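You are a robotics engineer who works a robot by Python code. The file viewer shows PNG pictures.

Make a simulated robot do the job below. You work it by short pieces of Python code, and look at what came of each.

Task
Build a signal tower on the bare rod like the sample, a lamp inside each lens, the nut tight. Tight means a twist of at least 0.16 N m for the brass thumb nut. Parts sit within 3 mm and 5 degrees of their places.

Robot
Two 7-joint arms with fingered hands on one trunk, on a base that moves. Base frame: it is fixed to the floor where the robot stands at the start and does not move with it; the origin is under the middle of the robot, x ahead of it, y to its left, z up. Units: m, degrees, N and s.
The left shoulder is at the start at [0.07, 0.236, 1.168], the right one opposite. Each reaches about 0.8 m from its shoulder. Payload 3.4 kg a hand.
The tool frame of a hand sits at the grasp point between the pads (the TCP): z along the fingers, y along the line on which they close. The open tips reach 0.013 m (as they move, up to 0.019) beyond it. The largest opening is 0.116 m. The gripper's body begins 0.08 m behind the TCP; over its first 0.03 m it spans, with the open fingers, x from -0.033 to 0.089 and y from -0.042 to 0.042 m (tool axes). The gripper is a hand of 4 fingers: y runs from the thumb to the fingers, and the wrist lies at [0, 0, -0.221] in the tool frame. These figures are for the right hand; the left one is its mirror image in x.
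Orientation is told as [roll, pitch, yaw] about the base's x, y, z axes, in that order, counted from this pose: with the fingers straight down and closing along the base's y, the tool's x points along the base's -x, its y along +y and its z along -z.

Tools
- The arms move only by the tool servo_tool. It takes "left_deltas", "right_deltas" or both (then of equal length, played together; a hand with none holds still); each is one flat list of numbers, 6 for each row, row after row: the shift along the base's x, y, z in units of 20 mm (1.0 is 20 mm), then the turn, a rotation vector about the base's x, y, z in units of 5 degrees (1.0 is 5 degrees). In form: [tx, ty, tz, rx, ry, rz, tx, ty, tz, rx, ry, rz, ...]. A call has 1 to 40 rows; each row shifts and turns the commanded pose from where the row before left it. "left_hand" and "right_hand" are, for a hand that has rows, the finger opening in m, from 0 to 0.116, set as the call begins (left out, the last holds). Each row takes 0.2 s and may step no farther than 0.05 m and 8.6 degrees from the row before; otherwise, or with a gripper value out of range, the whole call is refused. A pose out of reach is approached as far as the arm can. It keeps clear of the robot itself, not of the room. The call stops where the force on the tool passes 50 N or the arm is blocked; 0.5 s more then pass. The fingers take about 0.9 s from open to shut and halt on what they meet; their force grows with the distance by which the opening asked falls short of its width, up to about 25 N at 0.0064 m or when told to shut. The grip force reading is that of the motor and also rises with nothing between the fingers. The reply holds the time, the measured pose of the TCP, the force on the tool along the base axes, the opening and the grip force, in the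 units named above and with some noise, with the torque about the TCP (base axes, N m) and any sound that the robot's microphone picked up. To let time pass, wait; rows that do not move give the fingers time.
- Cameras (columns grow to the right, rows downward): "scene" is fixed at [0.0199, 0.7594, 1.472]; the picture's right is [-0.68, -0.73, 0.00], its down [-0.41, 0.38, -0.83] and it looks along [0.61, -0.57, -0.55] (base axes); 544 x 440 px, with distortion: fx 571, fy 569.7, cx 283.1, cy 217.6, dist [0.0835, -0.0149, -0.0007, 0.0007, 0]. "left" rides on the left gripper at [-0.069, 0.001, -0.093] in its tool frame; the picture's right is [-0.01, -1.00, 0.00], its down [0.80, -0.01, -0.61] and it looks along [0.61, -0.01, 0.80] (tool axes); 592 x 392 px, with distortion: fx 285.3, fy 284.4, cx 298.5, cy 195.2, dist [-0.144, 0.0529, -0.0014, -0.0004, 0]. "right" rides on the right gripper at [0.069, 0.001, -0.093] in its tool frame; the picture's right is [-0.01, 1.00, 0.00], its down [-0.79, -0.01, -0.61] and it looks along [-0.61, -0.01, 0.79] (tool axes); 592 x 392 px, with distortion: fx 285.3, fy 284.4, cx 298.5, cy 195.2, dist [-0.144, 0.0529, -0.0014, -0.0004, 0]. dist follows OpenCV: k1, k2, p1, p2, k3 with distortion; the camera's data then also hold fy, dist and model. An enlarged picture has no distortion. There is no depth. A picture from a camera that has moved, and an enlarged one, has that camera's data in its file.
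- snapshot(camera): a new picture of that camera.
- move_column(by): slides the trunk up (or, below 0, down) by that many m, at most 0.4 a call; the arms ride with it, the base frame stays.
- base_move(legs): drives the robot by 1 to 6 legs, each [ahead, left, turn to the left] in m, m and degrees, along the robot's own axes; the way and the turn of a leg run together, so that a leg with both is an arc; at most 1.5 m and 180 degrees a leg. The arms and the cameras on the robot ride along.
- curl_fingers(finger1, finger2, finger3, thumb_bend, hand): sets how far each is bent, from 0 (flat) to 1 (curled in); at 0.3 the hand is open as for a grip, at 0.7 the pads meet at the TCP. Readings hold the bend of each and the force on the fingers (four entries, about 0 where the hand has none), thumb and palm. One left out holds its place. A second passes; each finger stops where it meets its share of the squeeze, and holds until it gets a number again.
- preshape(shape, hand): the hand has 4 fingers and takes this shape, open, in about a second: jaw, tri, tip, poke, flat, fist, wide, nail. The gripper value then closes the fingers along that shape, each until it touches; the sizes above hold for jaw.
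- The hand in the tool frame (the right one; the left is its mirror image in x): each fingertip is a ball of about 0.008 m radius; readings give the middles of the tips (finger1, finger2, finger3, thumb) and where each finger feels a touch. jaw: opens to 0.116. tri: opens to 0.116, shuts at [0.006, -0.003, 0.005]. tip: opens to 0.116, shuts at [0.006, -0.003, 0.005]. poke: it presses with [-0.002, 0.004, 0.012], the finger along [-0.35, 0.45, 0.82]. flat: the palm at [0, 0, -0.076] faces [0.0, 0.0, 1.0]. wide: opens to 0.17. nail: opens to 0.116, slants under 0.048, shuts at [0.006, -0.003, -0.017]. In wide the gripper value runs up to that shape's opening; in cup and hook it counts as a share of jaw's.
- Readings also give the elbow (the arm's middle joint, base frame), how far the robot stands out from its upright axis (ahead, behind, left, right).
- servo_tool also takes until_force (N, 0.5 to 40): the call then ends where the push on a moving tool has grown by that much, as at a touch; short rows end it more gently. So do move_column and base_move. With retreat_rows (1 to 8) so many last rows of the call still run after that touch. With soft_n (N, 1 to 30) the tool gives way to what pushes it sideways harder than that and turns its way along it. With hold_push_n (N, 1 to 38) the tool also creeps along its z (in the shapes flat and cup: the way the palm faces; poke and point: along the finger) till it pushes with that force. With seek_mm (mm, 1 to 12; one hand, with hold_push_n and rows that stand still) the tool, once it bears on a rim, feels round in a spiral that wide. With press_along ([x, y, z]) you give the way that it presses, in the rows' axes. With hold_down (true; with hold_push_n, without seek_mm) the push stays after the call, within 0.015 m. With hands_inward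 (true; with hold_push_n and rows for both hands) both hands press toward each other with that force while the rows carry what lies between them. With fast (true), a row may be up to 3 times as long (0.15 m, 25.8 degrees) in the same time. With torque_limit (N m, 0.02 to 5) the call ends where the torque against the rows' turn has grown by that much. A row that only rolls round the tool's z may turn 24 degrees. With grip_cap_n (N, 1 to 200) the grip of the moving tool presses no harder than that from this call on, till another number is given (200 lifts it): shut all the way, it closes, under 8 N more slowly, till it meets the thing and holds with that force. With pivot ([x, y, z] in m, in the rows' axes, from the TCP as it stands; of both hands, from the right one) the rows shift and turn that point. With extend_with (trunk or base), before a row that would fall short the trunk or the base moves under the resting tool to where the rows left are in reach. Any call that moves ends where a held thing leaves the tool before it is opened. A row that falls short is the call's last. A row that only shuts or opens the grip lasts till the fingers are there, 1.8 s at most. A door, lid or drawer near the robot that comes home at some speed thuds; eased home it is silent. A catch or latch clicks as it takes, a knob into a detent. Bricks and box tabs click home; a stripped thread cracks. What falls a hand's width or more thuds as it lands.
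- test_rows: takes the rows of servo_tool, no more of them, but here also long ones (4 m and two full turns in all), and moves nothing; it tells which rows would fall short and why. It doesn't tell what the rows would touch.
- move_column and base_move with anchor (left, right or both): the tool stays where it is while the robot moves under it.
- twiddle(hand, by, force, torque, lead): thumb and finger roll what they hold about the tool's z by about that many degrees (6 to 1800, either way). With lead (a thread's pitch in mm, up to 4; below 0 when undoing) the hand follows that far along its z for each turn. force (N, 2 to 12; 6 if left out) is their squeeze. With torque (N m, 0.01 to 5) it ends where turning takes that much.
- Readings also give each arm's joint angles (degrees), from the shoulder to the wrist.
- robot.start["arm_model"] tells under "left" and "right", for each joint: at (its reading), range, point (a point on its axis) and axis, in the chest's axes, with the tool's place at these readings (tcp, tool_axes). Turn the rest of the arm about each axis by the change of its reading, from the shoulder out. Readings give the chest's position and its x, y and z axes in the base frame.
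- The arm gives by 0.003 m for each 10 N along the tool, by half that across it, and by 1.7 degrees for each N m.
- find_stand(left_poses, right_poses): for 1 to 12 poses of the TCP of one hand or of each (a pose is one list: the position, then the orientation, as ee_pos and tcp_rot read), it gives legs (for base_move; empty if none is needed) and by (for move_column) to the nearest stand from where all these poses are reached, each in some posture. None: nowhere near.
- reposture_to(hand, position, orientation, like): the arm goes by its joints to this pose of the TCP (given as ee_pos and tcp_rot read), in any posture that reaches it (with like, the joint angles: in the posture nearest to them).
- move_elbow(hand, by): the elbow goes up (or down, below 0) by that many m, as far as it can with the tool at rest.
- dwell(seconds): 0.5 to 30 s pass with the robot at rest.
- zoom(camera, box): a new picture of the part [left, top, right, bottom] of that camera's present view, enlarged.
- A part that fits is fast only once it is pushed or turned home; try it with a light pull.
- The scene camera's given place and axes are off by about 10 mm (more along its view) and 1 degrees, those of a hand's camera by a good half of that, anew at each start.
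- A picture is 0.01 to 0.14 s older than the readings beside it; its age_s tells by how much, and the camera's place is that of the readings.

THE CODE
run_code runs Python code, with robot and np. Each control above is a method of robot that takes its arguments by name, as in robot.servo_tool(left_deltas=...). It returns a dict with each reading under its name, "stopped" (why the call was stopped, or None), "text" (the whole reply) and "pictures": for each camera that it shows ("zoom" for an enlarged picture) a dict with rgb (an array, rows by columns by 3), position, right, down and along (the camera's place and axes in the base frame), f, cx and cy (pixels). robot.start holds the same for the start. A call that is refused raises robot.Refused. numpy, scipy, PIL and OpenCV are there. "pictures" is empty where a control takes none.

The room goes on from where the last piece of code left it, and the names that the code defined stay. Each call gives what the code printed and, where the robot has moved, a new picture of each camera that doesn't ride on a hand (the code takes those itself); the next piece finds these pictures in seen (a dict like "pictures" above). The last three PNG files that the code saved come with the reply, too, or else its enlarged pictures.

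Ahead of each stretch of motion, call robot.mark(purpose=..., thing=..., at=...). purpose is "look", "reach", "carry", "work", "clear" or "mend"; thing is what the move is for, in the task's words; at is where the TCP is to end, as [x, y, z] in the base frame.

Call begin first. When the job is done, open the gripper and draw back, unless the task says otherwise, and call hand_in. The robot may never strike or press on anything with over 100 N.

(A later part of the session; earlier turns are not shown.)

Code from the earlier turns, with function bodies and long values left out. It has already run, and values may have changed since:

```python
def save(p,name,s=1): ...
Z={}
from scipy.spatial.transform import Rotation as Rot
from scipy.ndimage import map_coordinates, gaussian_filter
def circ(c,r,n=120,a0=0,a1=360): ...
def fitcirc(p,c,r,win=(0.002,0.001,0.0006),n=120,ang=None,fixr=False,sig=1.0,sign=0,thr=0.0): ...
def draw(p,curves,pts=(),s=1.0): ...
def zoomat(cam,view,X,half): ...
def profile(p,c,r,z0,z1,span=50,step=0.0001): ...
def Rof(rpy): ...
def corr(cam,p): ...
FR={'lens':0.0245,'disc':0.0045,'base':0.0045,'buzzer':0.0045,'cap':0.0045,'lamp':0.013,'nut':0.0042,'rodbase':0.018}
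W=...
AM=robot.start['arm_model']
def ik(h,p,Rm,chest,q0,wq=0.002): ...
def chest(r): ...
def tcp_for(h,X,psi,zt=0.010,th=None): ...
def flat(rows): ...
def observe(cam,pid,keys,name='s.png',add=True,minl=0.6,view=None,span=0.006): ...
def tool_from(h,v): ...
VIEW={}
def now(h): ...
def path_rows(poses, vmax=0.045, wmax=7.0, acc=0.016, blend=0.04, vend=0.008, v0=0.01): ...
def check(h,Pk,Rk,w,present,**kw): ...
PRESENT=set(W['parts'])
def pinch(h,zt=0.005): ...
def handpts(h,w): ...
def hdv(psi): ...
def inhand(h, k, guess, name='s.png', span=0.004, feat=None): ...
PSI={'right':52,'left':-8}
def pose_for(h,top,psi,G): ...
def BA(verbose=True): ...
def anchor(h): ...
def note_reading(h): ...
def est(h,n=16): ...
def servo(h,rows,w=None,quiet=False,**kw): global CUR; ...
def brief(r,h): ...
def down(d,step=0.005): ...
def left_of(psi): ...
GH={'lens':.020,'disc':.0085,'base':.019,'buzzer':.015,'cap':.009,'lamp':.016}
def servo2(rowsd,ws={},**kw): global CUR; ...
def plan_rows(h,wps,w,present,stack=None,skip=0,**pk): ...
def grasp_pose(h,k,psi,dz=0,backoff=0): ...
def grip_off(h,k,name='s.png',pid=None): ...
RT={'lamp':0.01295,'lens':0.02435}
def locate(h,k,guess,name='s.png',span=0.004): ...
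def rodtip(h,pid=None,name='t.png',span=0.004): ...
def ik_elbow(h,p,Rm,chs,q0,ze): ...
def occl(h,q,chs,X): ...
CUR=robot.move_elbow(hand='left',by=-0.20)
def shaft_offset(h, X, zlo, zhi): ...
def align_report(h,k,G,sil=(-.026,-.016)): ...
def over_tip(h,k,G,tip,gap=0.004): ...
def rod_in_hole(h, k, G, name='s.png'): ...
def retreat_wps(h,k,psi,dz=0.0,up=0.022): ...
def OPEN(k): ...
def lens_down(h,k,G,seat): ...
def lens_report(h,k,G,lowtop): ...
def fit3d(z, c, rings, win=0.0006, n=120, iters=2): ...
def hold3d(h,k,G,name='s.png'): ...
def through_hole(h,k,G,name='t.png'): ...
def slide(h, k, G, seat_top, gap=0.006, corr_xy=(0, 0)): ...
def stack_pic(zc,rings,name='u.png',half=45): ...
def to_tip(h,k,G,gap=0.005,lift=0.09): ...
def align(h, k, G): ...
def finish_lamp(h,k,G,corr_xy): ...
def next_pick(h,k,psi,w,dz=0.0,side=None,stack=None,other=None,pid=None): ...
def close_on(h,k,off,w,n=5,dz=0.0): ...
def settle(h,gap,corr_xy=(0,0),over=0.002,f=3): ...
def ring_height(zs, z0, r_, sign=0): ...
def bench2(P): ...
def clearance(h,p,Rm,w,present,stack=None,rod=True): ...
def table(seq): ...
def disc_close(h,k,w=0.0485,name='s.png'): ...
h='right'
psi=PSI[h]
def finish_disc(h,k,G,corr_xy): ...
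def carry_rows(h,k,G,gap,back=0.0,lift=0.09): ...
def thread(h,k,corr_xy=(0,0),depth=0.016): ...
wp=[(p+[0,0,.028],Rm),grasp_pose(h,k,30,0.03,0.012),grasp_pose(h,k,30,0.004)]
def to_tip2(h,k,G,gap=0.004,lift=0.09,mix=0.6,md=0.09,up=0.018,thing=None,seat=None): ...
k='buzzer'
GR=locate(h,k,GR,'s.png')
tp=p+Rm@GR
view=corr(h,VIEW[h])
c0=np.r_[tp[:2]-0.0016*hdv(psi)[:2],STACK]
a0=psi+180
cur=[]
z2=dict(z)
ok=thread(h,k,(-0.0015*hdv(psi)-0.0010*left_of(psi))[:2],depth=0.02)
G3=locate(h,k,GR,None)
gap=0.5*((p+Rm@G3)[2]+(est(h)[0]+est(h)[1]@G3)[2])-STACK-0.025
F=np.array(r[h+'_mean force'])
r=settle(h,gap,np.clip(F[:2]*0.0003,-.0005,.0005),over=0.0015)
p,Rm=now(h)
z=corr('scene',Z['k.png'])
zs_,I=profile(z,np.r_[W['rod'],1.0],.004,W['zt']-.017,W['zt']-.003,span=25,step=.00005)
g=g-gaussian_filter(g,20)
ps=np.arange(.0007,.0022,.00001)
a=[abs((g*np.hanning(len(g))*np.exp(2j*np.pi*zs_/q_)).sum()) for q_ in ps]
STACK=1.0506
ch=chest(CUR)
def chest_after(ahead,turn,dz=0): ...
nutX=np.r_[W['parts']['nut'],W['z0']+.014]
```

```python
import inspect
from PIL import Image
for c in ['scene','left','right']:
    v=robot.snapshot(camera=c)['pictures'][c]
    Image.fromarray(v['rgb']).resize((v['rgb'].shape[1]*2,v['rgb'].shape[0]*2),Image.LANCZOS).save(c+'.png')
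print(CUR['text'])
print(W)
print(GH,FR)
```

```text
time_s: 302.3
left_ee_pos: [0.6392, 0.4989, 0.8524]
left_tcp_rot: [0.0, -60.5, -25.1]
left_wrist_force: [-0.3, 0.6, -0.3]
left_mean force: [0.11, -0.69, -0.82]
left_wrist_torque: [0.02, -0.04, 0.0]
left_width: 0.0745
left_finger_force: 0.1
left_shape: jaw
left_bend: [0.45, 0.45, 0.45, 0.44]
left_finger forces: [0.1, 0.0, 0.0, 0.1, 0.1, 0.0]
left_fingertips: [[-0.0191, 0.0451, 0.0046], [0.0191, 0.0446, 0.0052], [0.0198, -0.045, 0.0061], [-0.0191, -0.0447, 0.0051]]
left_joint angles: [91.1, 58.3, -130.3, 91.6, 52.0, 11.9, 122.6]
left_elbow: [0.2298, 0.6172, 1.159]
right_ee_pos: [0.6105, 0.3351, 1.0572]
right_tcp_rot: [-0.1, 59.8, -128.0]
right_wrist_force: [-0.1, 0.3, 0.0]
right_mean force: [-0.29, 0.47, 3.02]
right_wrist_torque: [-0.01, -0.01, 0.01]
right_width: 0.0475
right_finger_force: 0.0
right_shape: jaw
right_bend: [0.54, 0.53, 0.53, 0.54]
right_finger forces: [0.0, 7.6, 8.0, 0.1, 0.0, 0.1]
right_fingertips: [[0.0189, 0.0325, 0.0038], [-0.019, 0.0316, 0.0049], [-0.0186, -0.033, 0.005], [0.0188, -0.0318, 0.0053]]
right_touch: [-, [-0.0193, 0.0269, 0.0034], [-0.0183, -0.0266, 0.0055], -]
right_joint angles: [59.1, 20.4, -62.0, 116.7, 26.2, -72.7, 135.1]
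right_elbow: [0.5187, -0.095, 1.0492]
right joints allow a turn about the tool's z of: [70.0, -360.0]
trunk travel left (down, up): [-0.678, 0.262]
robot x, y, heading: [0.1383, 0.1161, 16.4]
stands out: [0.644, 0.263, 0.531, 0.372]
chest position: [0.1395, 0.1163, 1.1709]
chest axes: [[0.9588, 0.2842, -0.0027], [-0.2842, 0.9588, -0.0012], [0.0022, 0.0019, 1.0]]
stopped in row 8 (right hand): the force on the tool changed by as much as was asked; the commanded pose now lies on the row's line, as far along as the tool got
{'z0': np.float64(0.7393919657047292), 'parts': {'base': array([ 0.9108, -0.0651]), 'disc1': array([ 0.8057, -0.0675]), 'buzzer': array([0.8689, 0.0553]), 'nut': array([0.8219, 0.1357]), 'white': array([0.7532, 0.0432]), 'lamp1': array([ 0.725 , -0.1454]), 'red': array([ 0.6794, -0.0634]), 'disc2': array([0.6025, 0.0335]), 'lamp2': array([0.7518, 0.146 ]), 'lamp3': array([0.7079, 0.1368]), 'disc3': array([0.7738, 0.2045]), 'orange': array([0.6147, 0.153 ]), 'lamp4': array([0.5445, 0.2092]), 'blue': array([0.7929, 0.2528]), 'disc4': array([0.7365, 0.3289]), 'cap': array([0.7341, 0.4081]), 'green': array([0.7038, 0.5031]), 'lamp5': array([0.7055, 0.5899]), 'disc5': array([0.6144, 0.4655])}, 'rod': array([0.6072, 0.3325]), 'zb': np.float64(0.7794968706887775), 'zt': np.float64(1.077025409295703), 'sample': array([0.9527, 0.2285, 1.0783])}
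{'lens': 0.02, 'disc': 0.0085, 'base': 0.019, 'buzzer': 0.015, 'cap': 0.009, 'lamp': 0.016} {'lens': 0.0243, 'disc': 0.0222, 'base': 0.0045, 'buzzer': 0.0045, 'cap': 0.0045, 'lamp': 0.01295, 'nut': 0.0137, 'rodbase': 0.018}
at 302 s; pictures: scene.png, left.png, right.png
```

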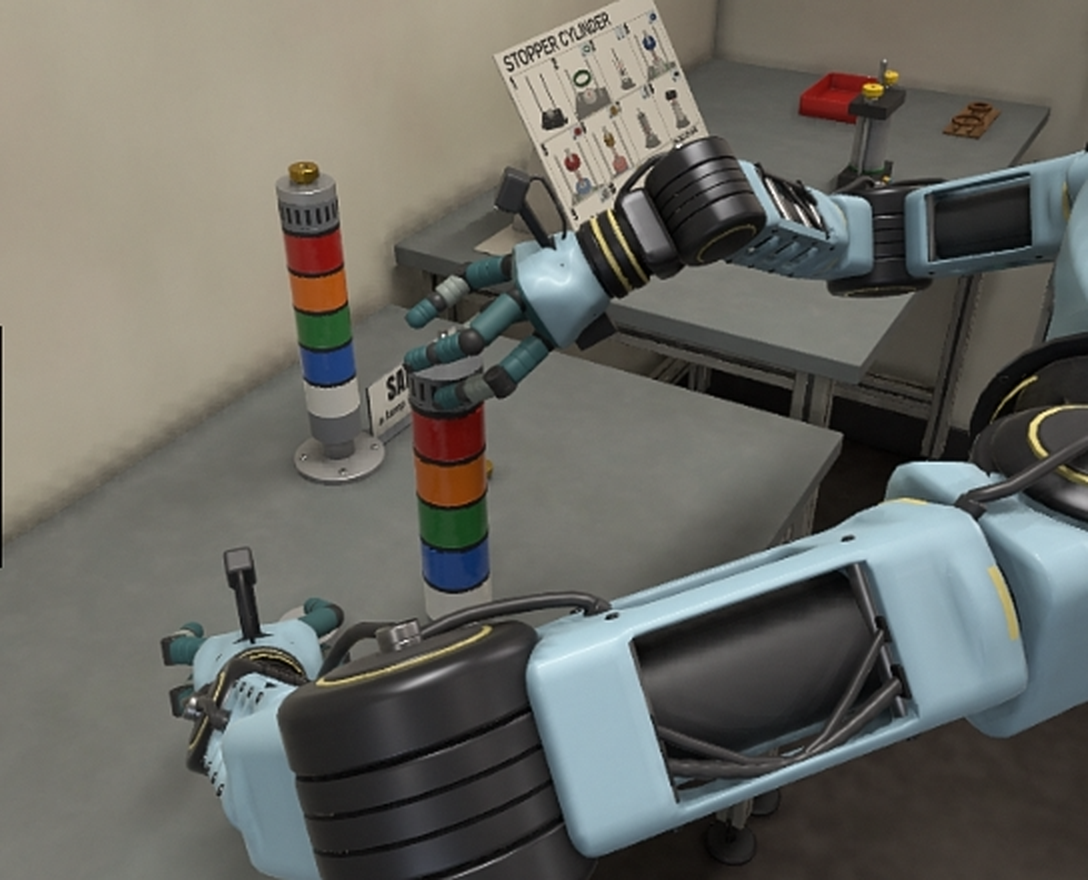

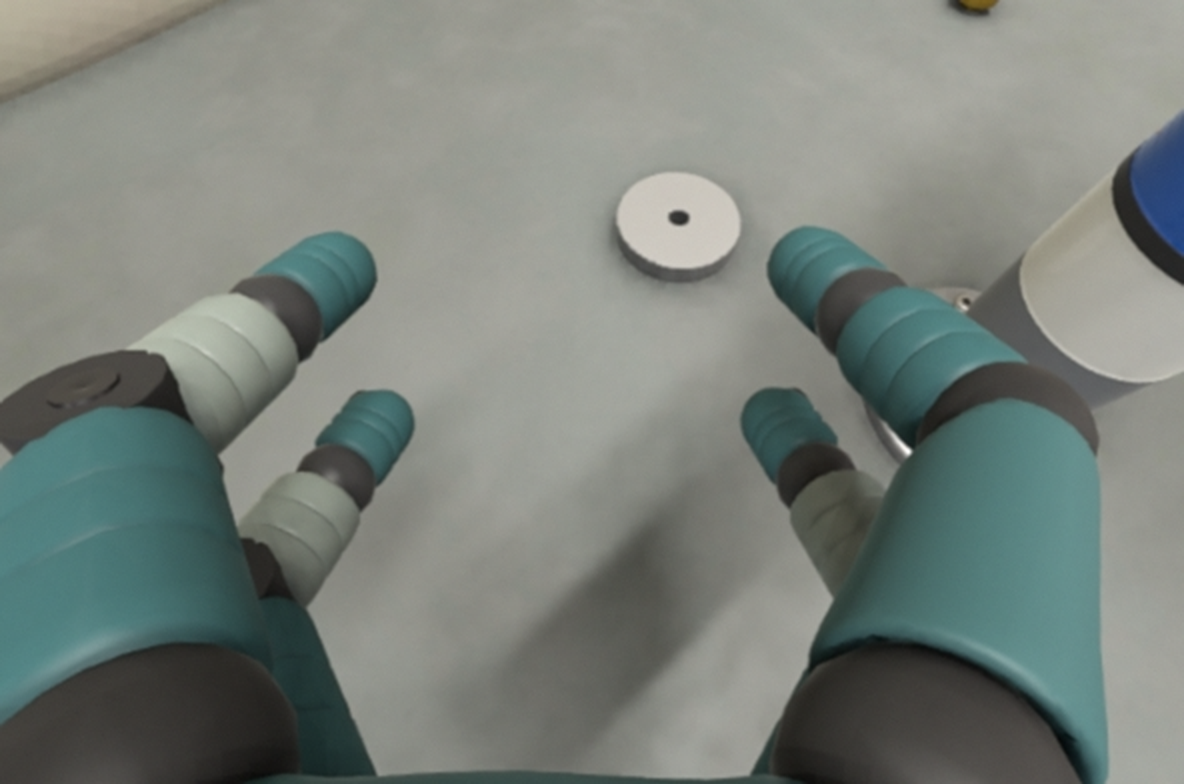

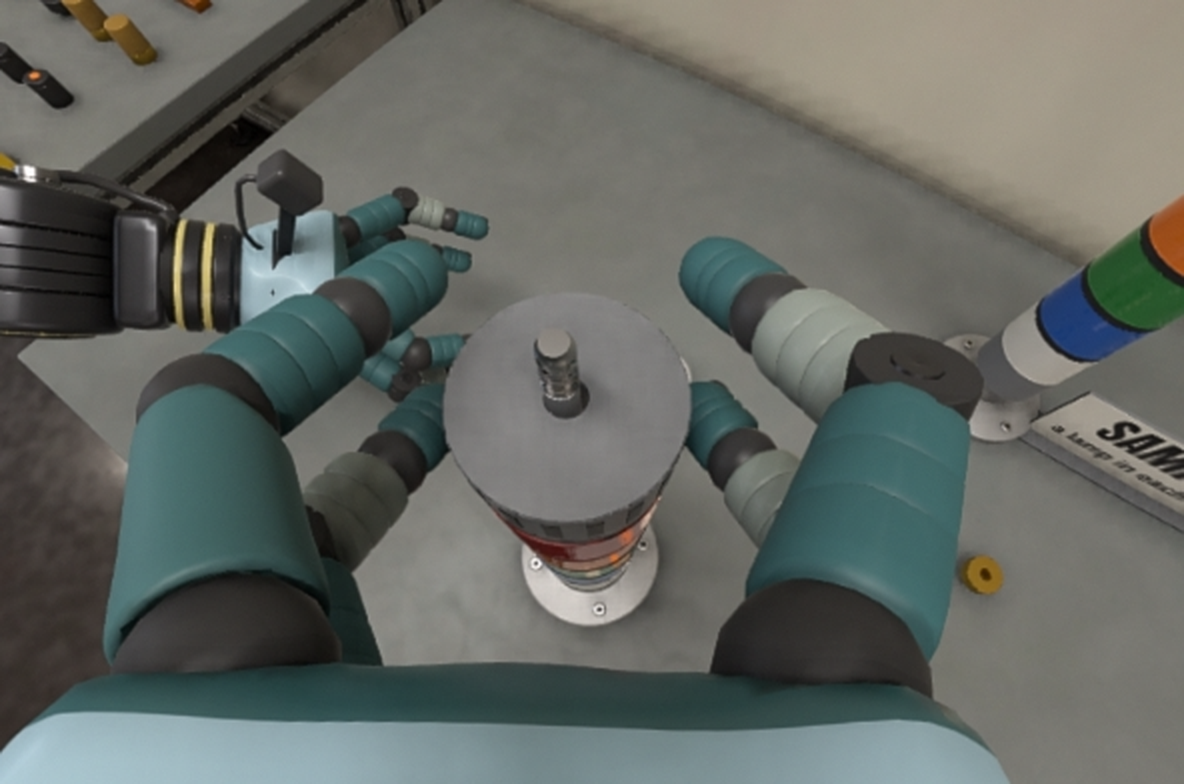

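```python
print(np.array(AM['right']['range']))
o=observe('left','',['cap'],name='s.png',add=False)
o2=observe('right','',['nut'],name='t.png',add=False)
p,Rm=est('right')
for yaw in [-128,-100,-70,-40,-10]:
    a=(p-0.07*hdv(52)+[0,0,.02],Rm); b=(np.array([0.76,-0.015,0.86]),Rof([0,0,yaw]))
    rows,Pk,Rk=path_rows([(p,Rm),a,b],blend=[0,.03,0],vmax=.04)
    print(yaw,len(rows),check('right',Pk[2:],Rk[2:],.074,PRESENT,stack=STACK),robot.test_rows(right_deltas=flat(rows))['text'])
```

```text
[[ -66.  170.]
 [ -23.  147.]
 [-147.  147.]
 [   2.  144.]
 [-164.  164.]
 [-115.  115.]
 [-172.  172.]]
cap d [-0.6 -0.1] 0.00458 1.0 
nut d [0.5 0.3] 0.0138 0.87 
-128 14 (np.float64(0.02962737638911614), 'rod') every row is in reach
right fingertips at the last pose, as now bent (base frame): [[0.797, -0.02, 0.856], [0.774, -0.05, 0.855], [0.723, -0.01, 0.855], [0.747, 0.02, 0.855]]
-100 14 (np.float64(0.03188795231752159), 'rod') every row is in reach
right fingertips at the last pose, as now bent (base frame): [[0.795, -0.002, 0.856], [0.788, -0.039, 0.854], [0.725, -0.028, 0.854], [0.732, 0.009, 0.855]]
-70 16 (np.float64(0.03374522117192672), 'rod') every row is in reach
right fingertips at the last pose, as now bent (base frame): [[0.784, 0.014, 0.855], [0.797, -0.022, 0.854], [0.736, -0.044, 0.854], [0.723, -0.008, 0.854]]
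-40 19 (np.float64(0.034462668107593776), 'rod') every row is in reach
right fingertips at the last pose, as now bent (base frame): [[0.766, 0.022, 0.855], [0.795, -0.002, 0.854], [0.754, -0.051, 0.854], [0.725, -0.027, 0.854]]
-10 22 (np.float64(0.035217369641625085), 'rod') every row is in reach
right fingertips at the last pose, as now bent (base frame): [[0.746, 0.02, 0.856], [0.784, 0.013, 0.855], [0.773, -0.05, 0.855], [0.735, -0.043, 0.855]]
at 302 s; pictures: scene, s.png, t.png
```

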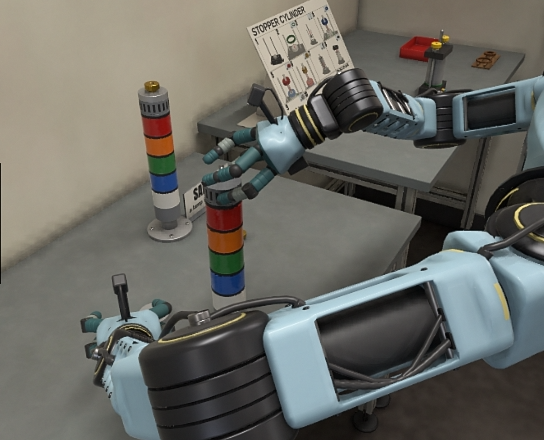

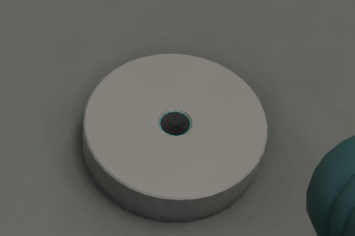

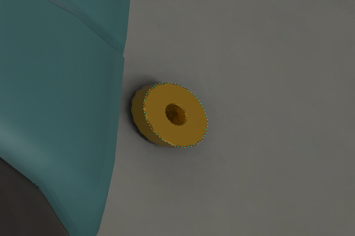

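```python
W['parts']['cap']=o['cap']['c'][:2].copy()
p,Rm=est('right')
a=(p-0.07*hdv(52)+[0,0,.02],Rm); b=(np.array([0.7616,-0.0153,0.86]),Rof([0,0,-25]))
rr=[[0]*6]*2+plan_rows('right',[a,b],.074,PRESENT,stack=STACK,skip=2,blend=[0,.03,0],vmax=.04)
psiL=-30
wl=[grasp_pose('left','cap',psiL,0.05,0.02),grasp_pose('left','cap',psiL,0.0025)]
rl=plan_rows('left',wl,.074,PRESENT,stack=STACK,blend=[0,.04,0],vmax=.014,acc=.005,vend=.004,v0=.005)
print(robot.test_rows(left_deltas=flat(rl))['text'])
print(len(rr),len(rl))
robot.mark(purpose='reach',thing='cap',at=list(map(float,grasp_pose('left','cap',psiL)[0])))
r=servo2({'right':rr,'left':rl},{'right':.074,'left':.074})
off,G=grip_off('left','cap','s.png')
Image.fromarray(VIEW['left']['rgb']).resize((1184,784)).save('left.png')
```

```text
right rows 20 clearance 0.0353 rod
left rows 14 clearance 0.009 cap
every row is in reach
left fingertips at the last pose, as now bent (base frame): [[0.773, 0.437, 0.784], [0.756, 0.447, 0.751], [0.711, 0.369, 0.751], [0.727, 0.36, 0.784]]
22 14
t 308.2 stop None right [0.7603, -0.0158, 0.8597] F [0.0, 0.3, -0.4] T [0.01, -0.03, 0.01] w 0.0738 [0.0, 0.0, 0.0, 0.0] q [67, 43, -70, 71, 73, -88, -23] cz 1.1728
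   cam-cmd [ 0.1 -1.9  1.3] read-cmd [-1.2 -2.  -0.1]
t 308.2 stop None left [0.7393, 0.4042, 0.7684] F [0.0, -1.0, -0.6] T [0.04, -0.02, -0.01] w 0.0745 [0.0, 0.0, 0.0, 0.0] q [74, 24, -127, 53, 54, 20, 130] cz 1.1728
   cam-cmd [ 0.8 -0.7 -3.5] read-cmd [ 1.2 -1.4 -1.8]
cap d [0.5 1. ] 0.00465 0.82 
left cap ahead -1.3 left 1.2 top above pinch 3.7
at 308 s; pictures: scene, s.png, left.png
```

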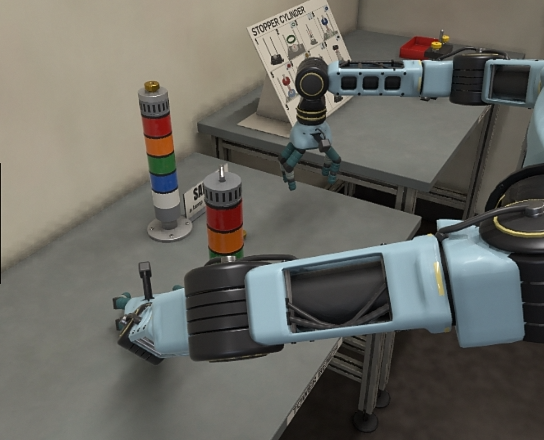

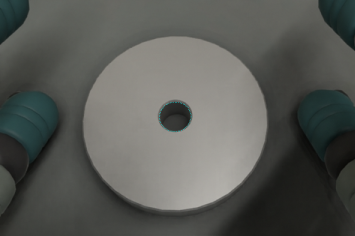

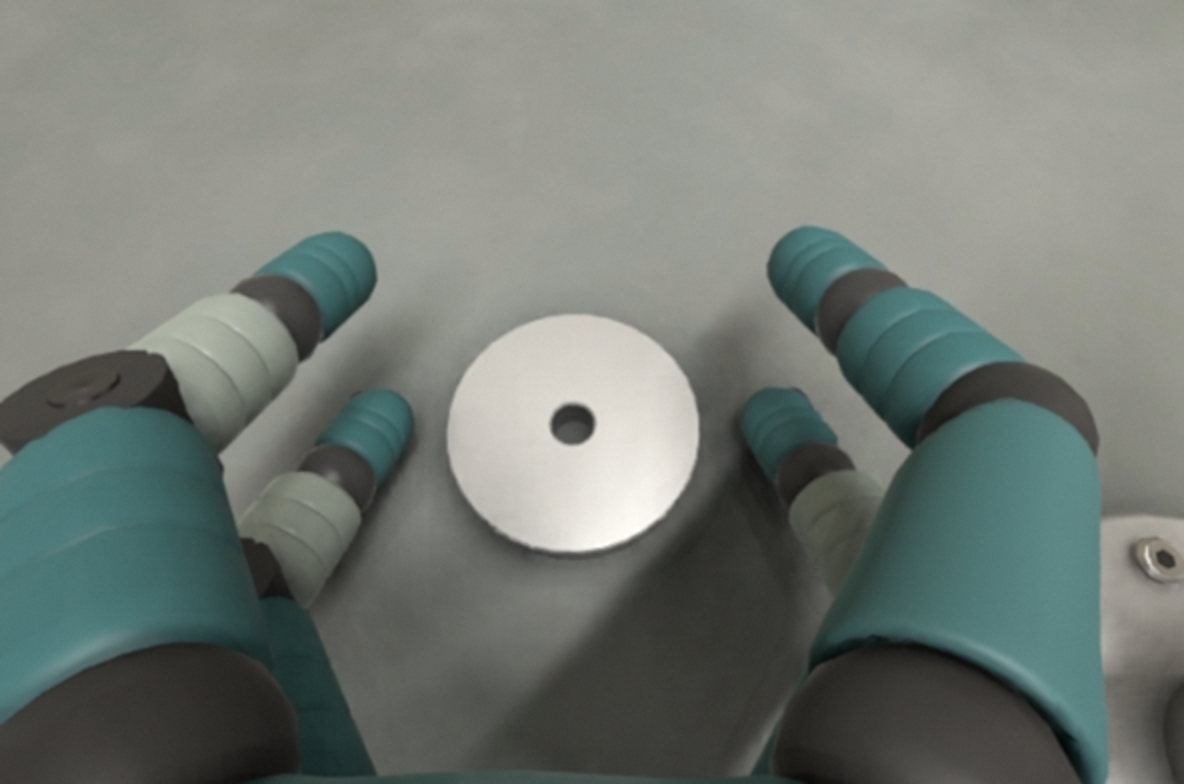

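```python
G=close_on('left','cap',off,0.0475,n=5,dz=0.0)
print(G,pinch('left'),(G-pinch('left'))*1000)
print(CUR['left_touch'],CUR['left_fingertips'])
psi=-15
for psi in (-5,-15,-25):
    PSI['left']=psi
    try:
        rows,end=carry_rows('left','cap',G,0.004)
        print(psi,robot.test_rows(left_deltas=flat(rows))['text'])
        print(ik('left',end[0],end[1],chest(CUR),CUR['left_joint angles']))
    except Exception as e: print(psi,e)
PSI['left']=-5
```

```text
t 310.6 stop None left [0.7384, 0.4069, 0.7692] F [0.04, 0.13, 0.04] T [0.0, 0.01, 0.0] w 0.0477 [0.0, 3.0, 2.9, 0.0] q [74, 24, -127, 53, 54, 20, 131] cz 1.1728
   cam-cmd [ 0.7 -1.2 -1.2] read-cmd [ 0.3  0.1 -1. ] rot [-0.23 -0.22 -0.23]
cap d [0.3 0.9] 0.00477 0.85 
left cap ahead -0.9 left 0.4 top above pinch 1.4
in hand cap shift [ 0.   -0.05  0.  ] r 0.00476 inl 0.81
[0.0182 0.0003 0.0036] [0.019 0.    0.005] [-0.7947  0.3129 -1.4385]
[None, [0.0177, 0.0272, 0.0048], [0.0193, -0.0268, 0.0037], None] [[-0.0188, 0.0326, 0.0048], [0.0195, 0.033, 0.0046], [0.0189, -0.0325, 0.0051], [-0.0187, -0.0315, 0.005]]
carry rows 14 mid 0.13 bow 0 0.32 hand clearance 0.0207 rod part clearance 0.004
-5 left hand would fall short: row 8, 9 (row 8: joint 3, 7 at its end (1 is at the shoulder); short by 0.02 m and 1.0 degrees; another posture of the arm reaches the last pose; with extend_with the robot looks for a place from which the rows are in reach)
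left fingertips at the last pose, as now bent (base frame): [[0.629, 0.363, 1.125], [0.611, 0.366, 1.092], [0.605, 0.3, 1.092], [0.624, 0.299, 1.125]]
(array([ 116.7233,   51.2216, -106.5123,  131.8237,   46.6574,  -56.787 ,  168.3415]), np.float64(0.0022716803111065744))
carry rows 13 mid 0.13 bow 0 0.339 hand clearance 0.0185 rod part clearance 0.004
-15 left hand would fall short: row 8, 9 (row 8: joint 3, 7 at its end (1 is at the shoulder); short by 0.023 m and 1.0 degrees; another posture of the arm reaches the last pose; with extend_with the robot looks for a place from which the rows are in reach)
left fingertips at the last pose, as now bent (base frame): [[0.634, 0.358, 1.125], [0.616, 0.364, 1.092], [0.599, 0.3, 1.092], [0.618, 0.296, 1.125]]
(array([ 117.1781,   56.6035, -108.1228,  130.4628,   52.5016,  -44.2366,  154.5905]), np.float64(0.0020398516427404738))
carry rows 13 mid 0.13 bow 0 0.351 hand clearance 0.0156 rod part clearance 0.004
-25 left hand would fall short: row 8, 9 (row 8: joint 3, 7 at its end (1 is at the shoulder); short by 0.023 m and 1.0 degrees; another posture of the arm reaches the last pose; with extend_with the robot looks for a place from which the rows are in reach)
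left fingertips at the last pose, as now bent (base frame): [[0.638, 0.353, 1.125], [0.622, 0.362, 1.092], [0.594, 0.302, 1.092], [0.611, 0.295, 1.125]]
(array([ 120.7253,   59.4037, -113.147 ,  127.1266,   65.8241,  -31.8762,  135.6939]), np.float64(0.0015129896438193062))
at 311 s; pictures: scene, 899_zoom.png, 901_zoom.png
```

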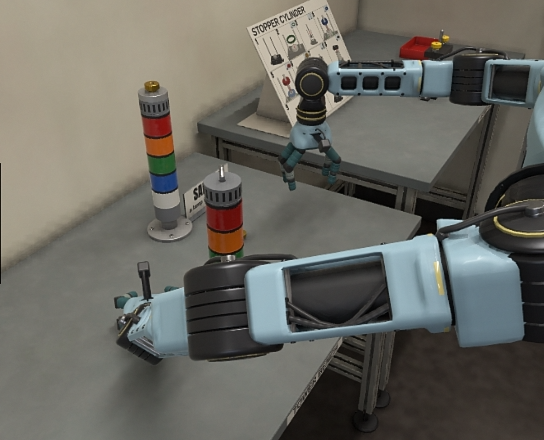

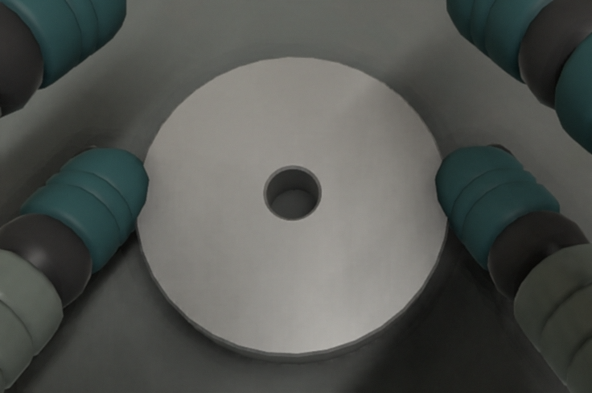

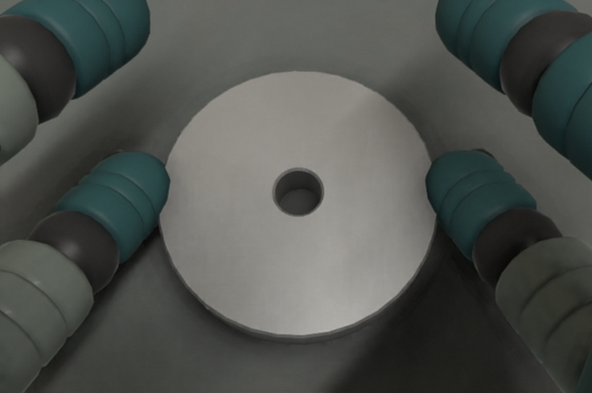

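```python
p,Rm=est('left'); print('pinch above table',(p+Rm@pinch('left'))[2]-W['z0'], [round((lambda a:(a[0]+a[1]@pinch('left'))[2])(now('left'))-W['z0'],4) for i in range(4)])
g,z,f=inhand('left','cap',G,'s.png',feat=(0.0272,0))
p,Rm=est('left')
res=[]
for psi in (-5,-15,-30,-40):
  for vmax in (.04,.028):
    for mode in range(3):
        top=np.r_[W['rod'],W['zt']+.004+.012]; end=pose_for('left',top,psi,G); cur=p+Rm@G
        u=np.r_[cur[:2]-top[:2],0]; u/=np.linalg.norm(u)
        if mode==0: wp=[(p,Rm),(p+[0,0,.09],Rm),pose_for('left',top+.12*u+[0,0,.016],psi,G),end]
        if mode==1: wp=[(p,Rm),(p+[0,0,.09],Rm),pose_for('left',top+.11*hdv(80)+[0,0,.016],psi,G),end]
        if mode==2: wp=[(p,Rm),(p+[-.02,.01,.09],Rm),pose_for('left',top+.11*hdv(110)+[0,0,.016],psi,G),end]
        rows,Pk,Rk=path_rows(wp,blend=[0,.07,.05,0],vend=.006,vmax=vmax,acc=.012)
        c=check('left',Pk[1:],Rk[1:],.05,PRESENT,stack=STACK)
        t=robot.test_rows(left_deltas=flat(rows))['text'].split('\n')[0]
        print(psi,vmax,mode,len(rows),round(c[0],3),t[:130])
```

```text
pinch above table 0.010717869753148257 [np.float64(0.0106), np.float64(0.0106), np.float64(0.0106), np.float64(0.0106)]
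in hand cap shift [ 0.37 -0.15  0.  ] r 0.02767 inl 0.87
-5 0.04 0 14 0.018 every row is in reach
-5 0.04 1 14 0.011 every row is in reach
-5 0.04 2 15 0.013 every row is in reach
-5 0.028 0 18 0.019 every row is in reach
-5 0.028 1 18 0.011 every row is in reach
-5 0.028 2 19 0.013 every row is in reach
-15 0.04 0 14 0.018 every row is in reach
-15 0.04 1 14 0.011 every row is in reach
-15 0.04 2 15 0.016 every row is in reach
-15 0.028 0 18 0.018 every row is in reach
-15 0.028 1 18 0.011 every row is in reach
-15 0.028 2 19 0.015 every row is in reach
-30 0.04 0 14 0.014 left hand would fall short: row 9, 10 (row 9: joint 3, 7 at its end (1 is at the shoulder); short by 0.03 m and 1.0 degrees; anoth
-30 0.04 1 14 0.012 left hand would fall short: row 8, 9, 10 (row 8: joint 3, 7 at its end (1 is at the shoulder); short by 0.018 m and 0.0 degrees; a
-30 0.04 2 15 0.019 left hand would fall short: row 8, 9, 10, 11 (row 8: joint 3, 7 at its end (1 is at the shoulder); short by 0.014 m and 0.0 degree
-30 0.028 0 18 0.014 left hand would fall short: row 12, 13 (row 12: joint 3, 7 at its end (1 is at the shoulder); short by 0.03 m and 1.0 degrees; ano
-30 0.028 1 18 0.012 left hand would fall short: row 11, 12, 13, 14 (row 11: joint 3, 7 at its end (1 is at the shoulder); short by 0.029 m and 1.0 deg
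-30 0.028 2 19 0.02 left hand would fall short: row 10, 11, 12, 13, 14, 15 (row 10: joint 3, 7 at its end (1 is at the shoulder); short by 0.007 m and
-40 0.04 0 14 0.012 left hand would fall short: row 9, 10 (row 9: joint 3, 7 at its end (1 is at the shoulder); short by 0.04 m and 2.0 degrees; anoth
-40 0.04 1 14 0.014 left hand would fall short: row 8, 9, 10 (row 8: joint 3, 7 at its end (1 is at the shoulder); short by 0.02 m and 1.0 degrees; an
-40 0.04 2 15 0.022 left hand would fall short: row 8, 9, 10, 11 (row 8: joint 3, 7 at its end (1 is at the shoulder); short by 0.017 m and 1.0 degree
-40 0.028 0 18 0.012 left hand would fall short: row 11, 12, 13 (row 11: joint 3, 7 at its end (1 is at the shoulder); short by 0.011 m and 1.0 degrees
-40 0.028 1 18 0.014 left hand would fall short: row 10, 11, 12, 13, 14 (row 10: joint 3, 7 at its end (1 is at the shoulder); short by 0.007 m and 0.0
-40 0.028 2 19 0.022 left hand would fall short: row 10, 11, 12, 13, 14, 15 (row 10: joint 3, 7 at its end (1 is at the shoulder); short by 0.009 m and
at 311 s; pictures: scene, s.png
```

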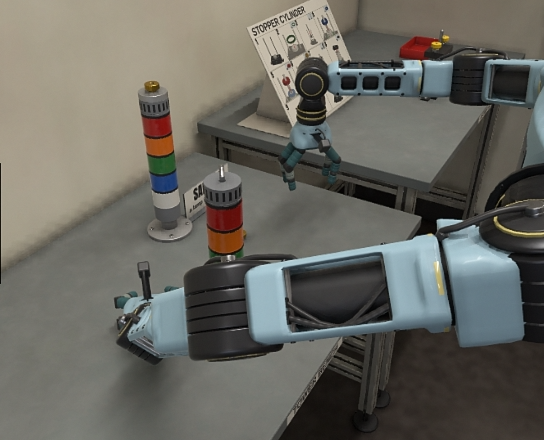

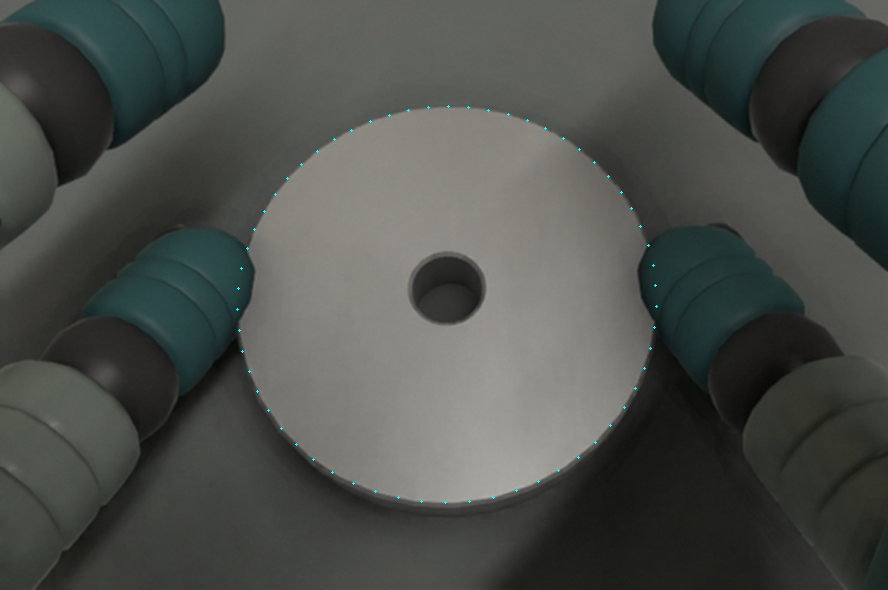

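```python
r=servo('left',down(0.003,0.0015)+[[0]*6],until_force=7)
p,Rm=est('left'); print('pinch above table',(p+Rm@pinch('left'))[2]-W['z0'],(lambda a:(a[0]+a[1]@pinch('left'))[2])(now('left'))-W['z0'])
g,z,f=inhand('left','cap',G,'s.png',feat=(0.0277,0))
print(CUR['left_touch'],CUR['left_fingertips'])
```

```text
t 311.8 stop None left [0.7372, 0.4064, 0.7678] F [0.4, 0.1, 3.2] T [0.02, 0.03, 0.01] w 0.0476 [0.0, 3.9, 4.0, 0.0] q [73, 24, -127, 53, 54, 21, 130] cz 1.1728
   cam-cmd [-0.2 -0.5 -0.5] read-cmd [-0.9 -0.4  0.6] rot [-0.31 -0.35 -0.22]
pinch above table 0.007946793266822127 0.008307290594186445
in hand cap shift [ 0.59 -0.22  0.  ] r 0.02781 inl 0.9
[None, [0.0187, 0.0268, 0.0047], [0.0193, -0.0271, 0.0039], None] [[-0.0188, 0.0326, 0.0048], [0.0195, 0.033, 0.0046], [0.0189, -0.0325, 0.0051], [-0.0187, -0.0315, 0.005]]
at 312 s; pictures: scene, s.png
```

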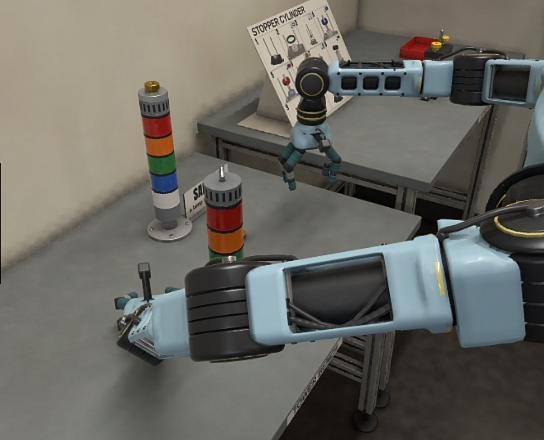

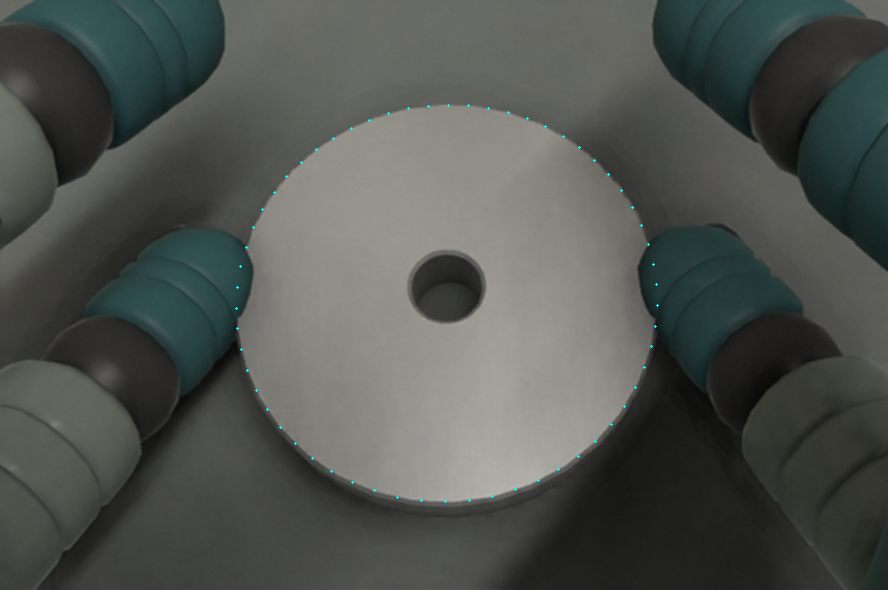

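```python
RT['cap']=0.02767
def loc_cap(G,name='s.png'):
    g,z,f=inhand('left','cap',G,name,feat=(0.0277,0)); p,Rm=tool_from('left',VIEW['left']); o_=Rm.T@(z['position']-p); g2=o_+(g-o_)*0.02767/f['r']; print('depth change',round((np.linalg.norm(g2-o_)-np.linalg.norm(g-o_))*1000,2)); return g2
p,Rm=tool_from('left',VIEW['left']); o_=Rm.T@(z['position']-p); G=o_+(g-o_)*0.02767/f['r']; print(G)
p,Rm=est('left'); psi=-5
top=np.r_[W['rod'],W['zt']+.005+.012]; end=pose_for('left',top,psi,G); cur=p+Rm@G
u=np.r_[cur[:2]-top[:2],0]; u/=np.linalg.norm(u)
wp=[(p,Rm),(p+[0,0,.09],Rm),pose_for('left',top+.12*u+[0,0,.02],psi,G),end]
rows,Pk,Rk=path_rows(wp,blend=[0,.07,.05,0],vend=.005,vmax=.028,acc=.009,v0=.006)
print(len(rows),check('left',Pk[1:],Rk[1:],.05,PRESENT,stack=STACK))
T=np.array([a+b@G for a,b in zip(Pk,Rk)]); print(np.round(np.c_[np.linalg.norm(T[:,:2]-W['rod'],axis=1),T[:,2]-.012-W['zt']],3))
robot.mark(purpose='carry',thing='cap',at=list(map(float,pose_for('left',np.r_[W['rod'],STACK+.012],psi,G)[0])))
r=servo2({'left':list(rows)+[[0]*6]})
G=loc_cap(G,None)
al=align('left','cap',G)
z=through_hole('left','cap',G)
```

```text
[0.0175 0.0004 0.0036]
19 (np.float64(0.0185073940248039), 'rod')
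[[ 0.148 -0.34 ]
 [ 0.148 -0.329]
 [ 0.148 -0.31 ]
 [ 0.148 -0.284]
 [ 0.147 -0.256]
 [ 0.145 -0.229]
 [ 0.143 -0.201]
 [ 0.14  -0.174]
 [ 0.137 -0.147]
 [ 0.135 -0.119]
 [ 0.132 -0.092]
 [ 0.129 -0.064]
 [ 0.126 -0.037]
 [ 0.122 -0.01 ]
 [ 0.106  0.012]
 [ 0.08   0.018]
 [ 0.053  0.014]
 [ 0.027  0.009]
 [ 0.009  0.007]
 [ 0.     0.005]]
t 316.5 stop None left [0.611, 0.3341, 1.1128] F [0.0, 0.0, 0.5] T [0.01, 0.01, 0.01] w 0.0473 [0.1, 7.7, 7.7, 0.1] q [109, 53, -97, 132, 46, -60, 164] cz 1.1706
   cam-cmd [-1.   0.3 -0.8] read-cmd [-1.6  1.9  1. ]
in hand cap shift [-0.26 -0.09  0.  ] r 0.0275 inl 0.92
depth change 0.76
model [-1.13  0.69  4.32]  tracked [-0.25  0.16  4.44]
scene outline (left,right) off rod [-2.18  1.87] model 0.12
at 316 s; pictures: scene, u.png, t.png
```

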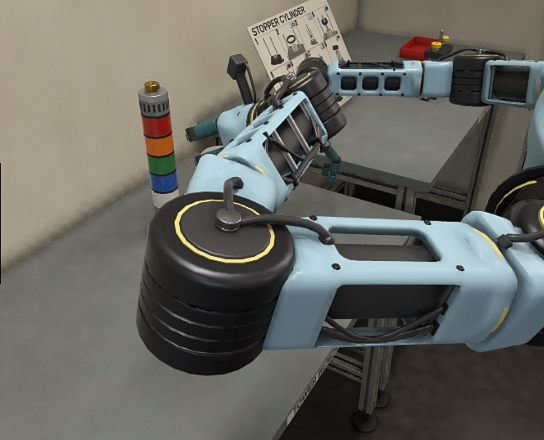

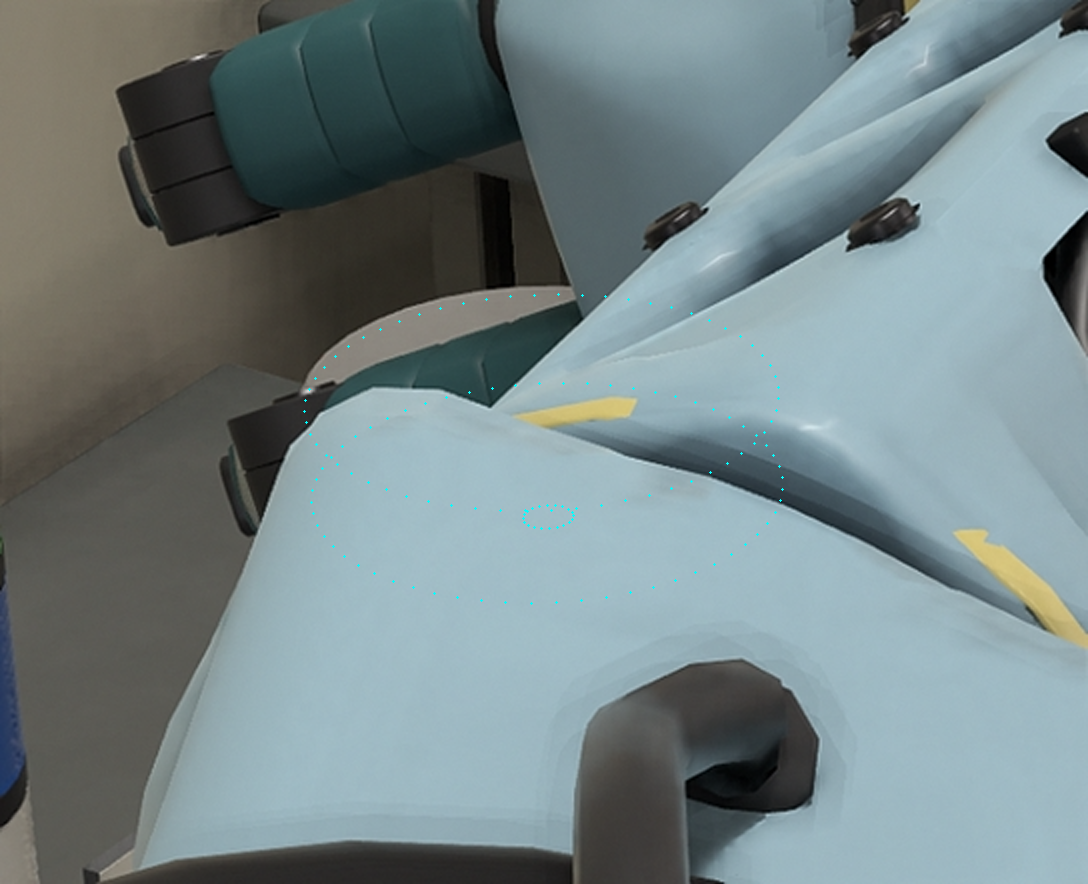

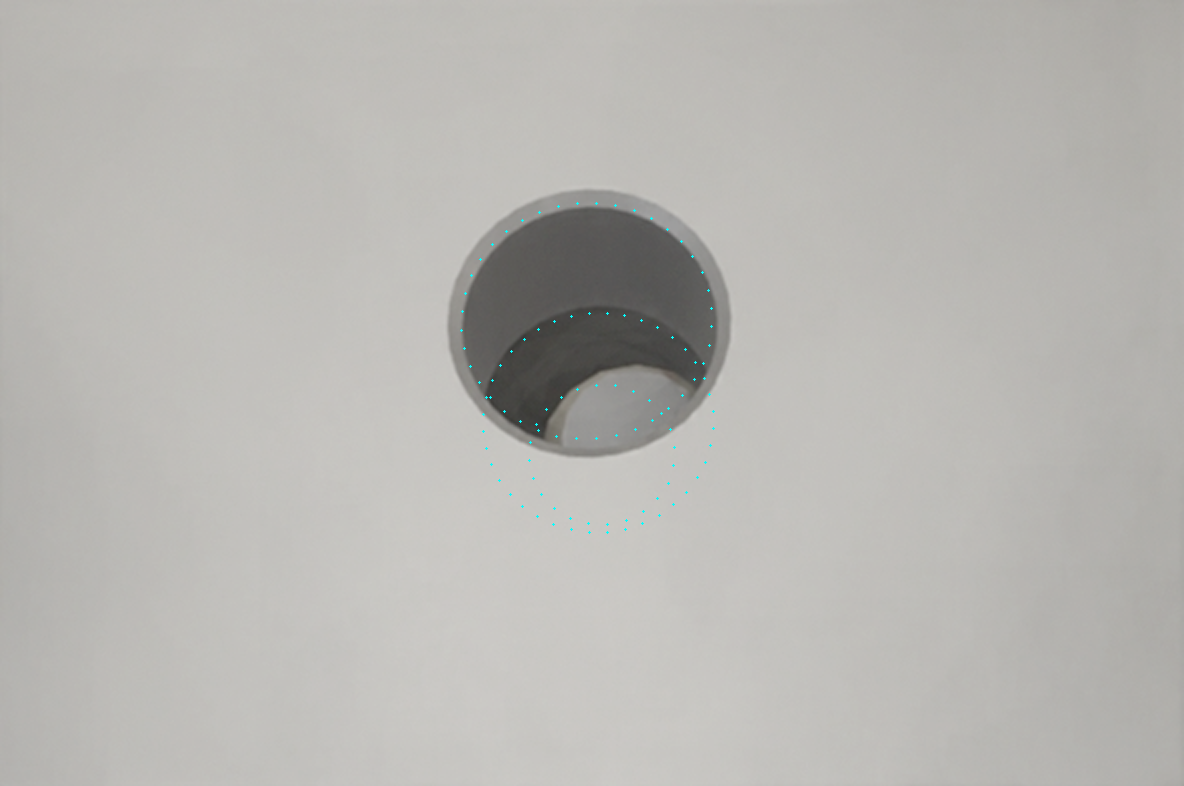

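```python
rows=[np.r_[0.0007/0.02,-0.00135/0.02,-0.001/0.02,0,0,0]]+down(0.007,0.002)+down(0.018,0.0045)+down(0.002,0.002)+down(0.005,0.001)+[[0]*6]*2
print(robot.test_rows(left_deltas=flat(rows))['text'].split('\n')[0])
r=servo('left',rows,until_force=3.5)
p,Rm=now('left'); print('cap top',p+Rm@G,'want',STACK+.012)
G2=loc_cap(G,'s.png'); print(p+Rm@G2)
z=through_hole('left','cap',G2)
```

```text
every row is in reach
t 320.0 stop None left [0.6116, 0.3302, 1.0779] F [0.79, 0.52, 1.69] T [-0.04, 0.02, 0.02] w 0.0471 [0.1, 9.5, 9.1, 0.0] q [96, 53, -93, 133, 37, -62, 164] cz 1.1734
   cam-cmd [-1.1  0.9 -0.9] read-cmd [-1.7 -0.6 -0.9] rot [-0.02 -0.37 -0.18]
cap top [0.6067 0.3325 1.0603] want 1.0626
in hand cap shift [0.19 0.48 0.  ] r 0.02769 inl 0.9
depth change -0.08
[0.6069 0.333  1.0604]
at 320 s; pictures: scene, s.png, t.png
```

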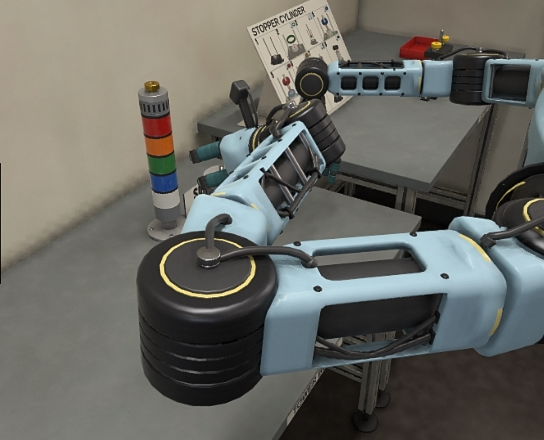

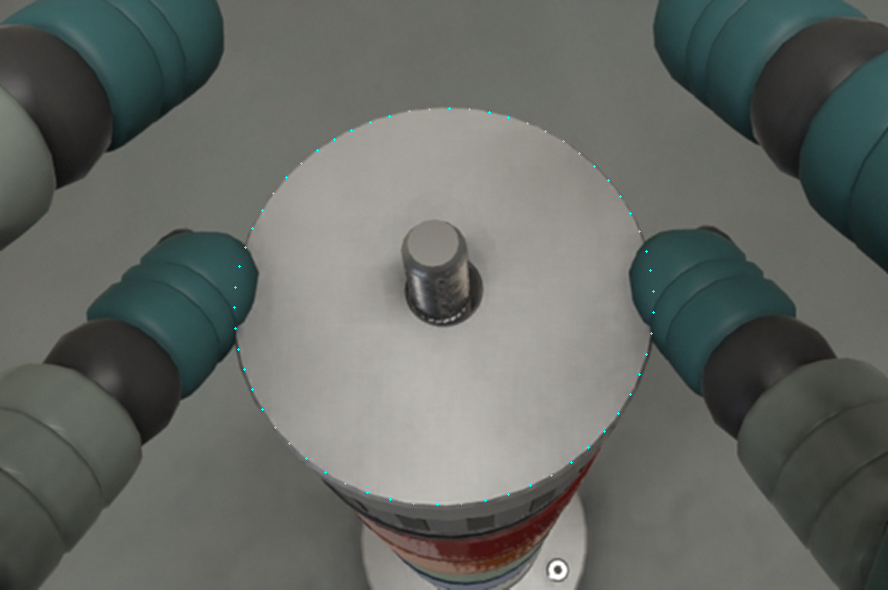

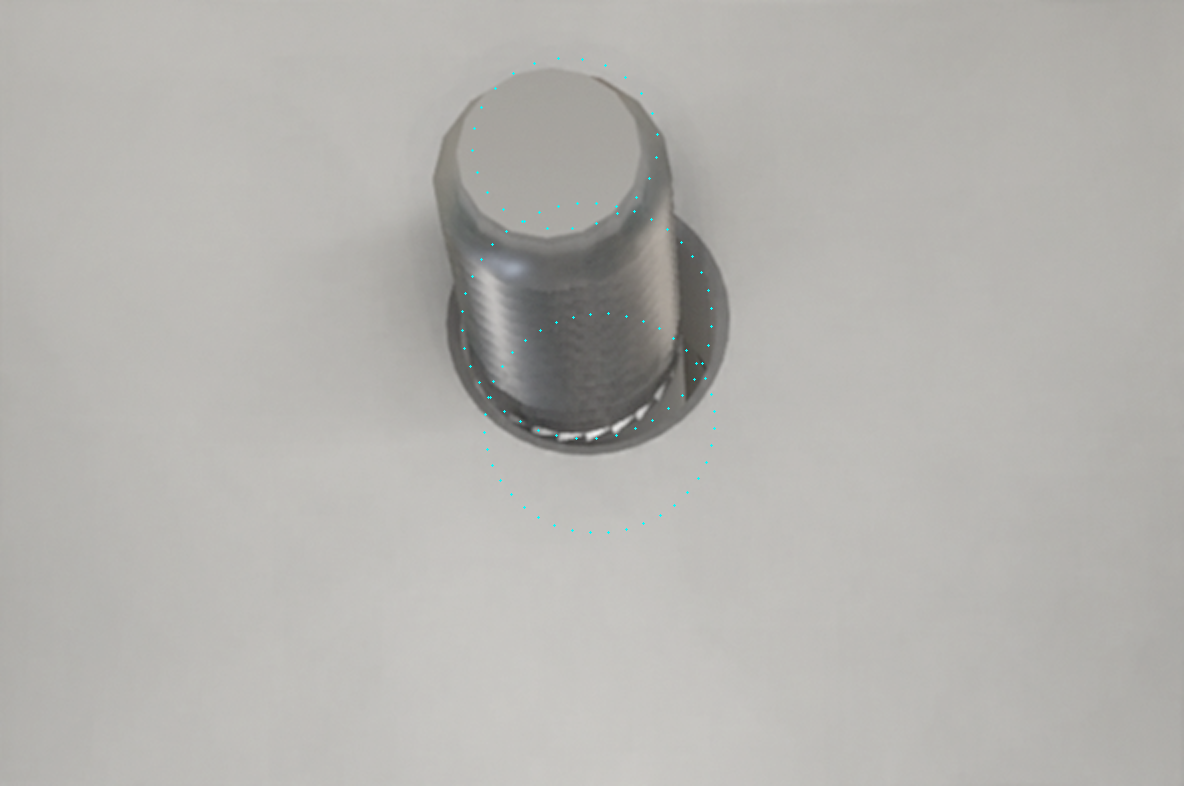

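```python
STACK=1.0626
p,Rm=est('left')
for name,wp,bl in [('back',[(p-0.055*hdv(-5)+[0,0,.012],Rm),tcp_for('left',[0.575,0.46,1.05],-5),tcp_for('left',[0.635,0.50,0.86],-15)],[0,.025,.06,0]),
                ('up',[(p-0.015*hdv(-5)+[0,0,.045],Rm),tcp_for('left',[0.62,0.47,1.10],-5),tcp_for('left',[0.635,0.50,0.86],-15)],[0,.02,.06,0]),
                ('up2',[(p-0.015*hdv(-5)+[0,0,.045],Rm),tcp_for('left',[0.64,0.47,1.10],0),tcp_for('left',[0.66,0.52,0.90],0)],[0,.02,.06,0])]:
    rows,Pk,Rk=path_rows([(p,Rm)]+wp,blend=bl,vmax=.03,acc=.01)
    print(name,len(rows),check('left',Pk,Rk,.074,PRESENT,stack=STACK),check('left',Pk[3:],Rk[3:],.074,PRESENT,stack=STACK),robot.test_rows(left_deltas=flat(rows))['text'].split('\n')[0])
```

```text
back 14 (np.float64(0.008013185423184337), 'rod') (np.float64(0.013936688930277243), 'rod') every row is in reach
up 15 (np.float64(0.007996911667916832), 'rod') (np.float64(0.01841926601302517), 'rod') every row is in reach
up2 15 (np.float64(0.007877222570800223), 'rod') (np.float64(0.017681853140799262), 'rod') every row is in reach
at 320 s; pictures: scene
```

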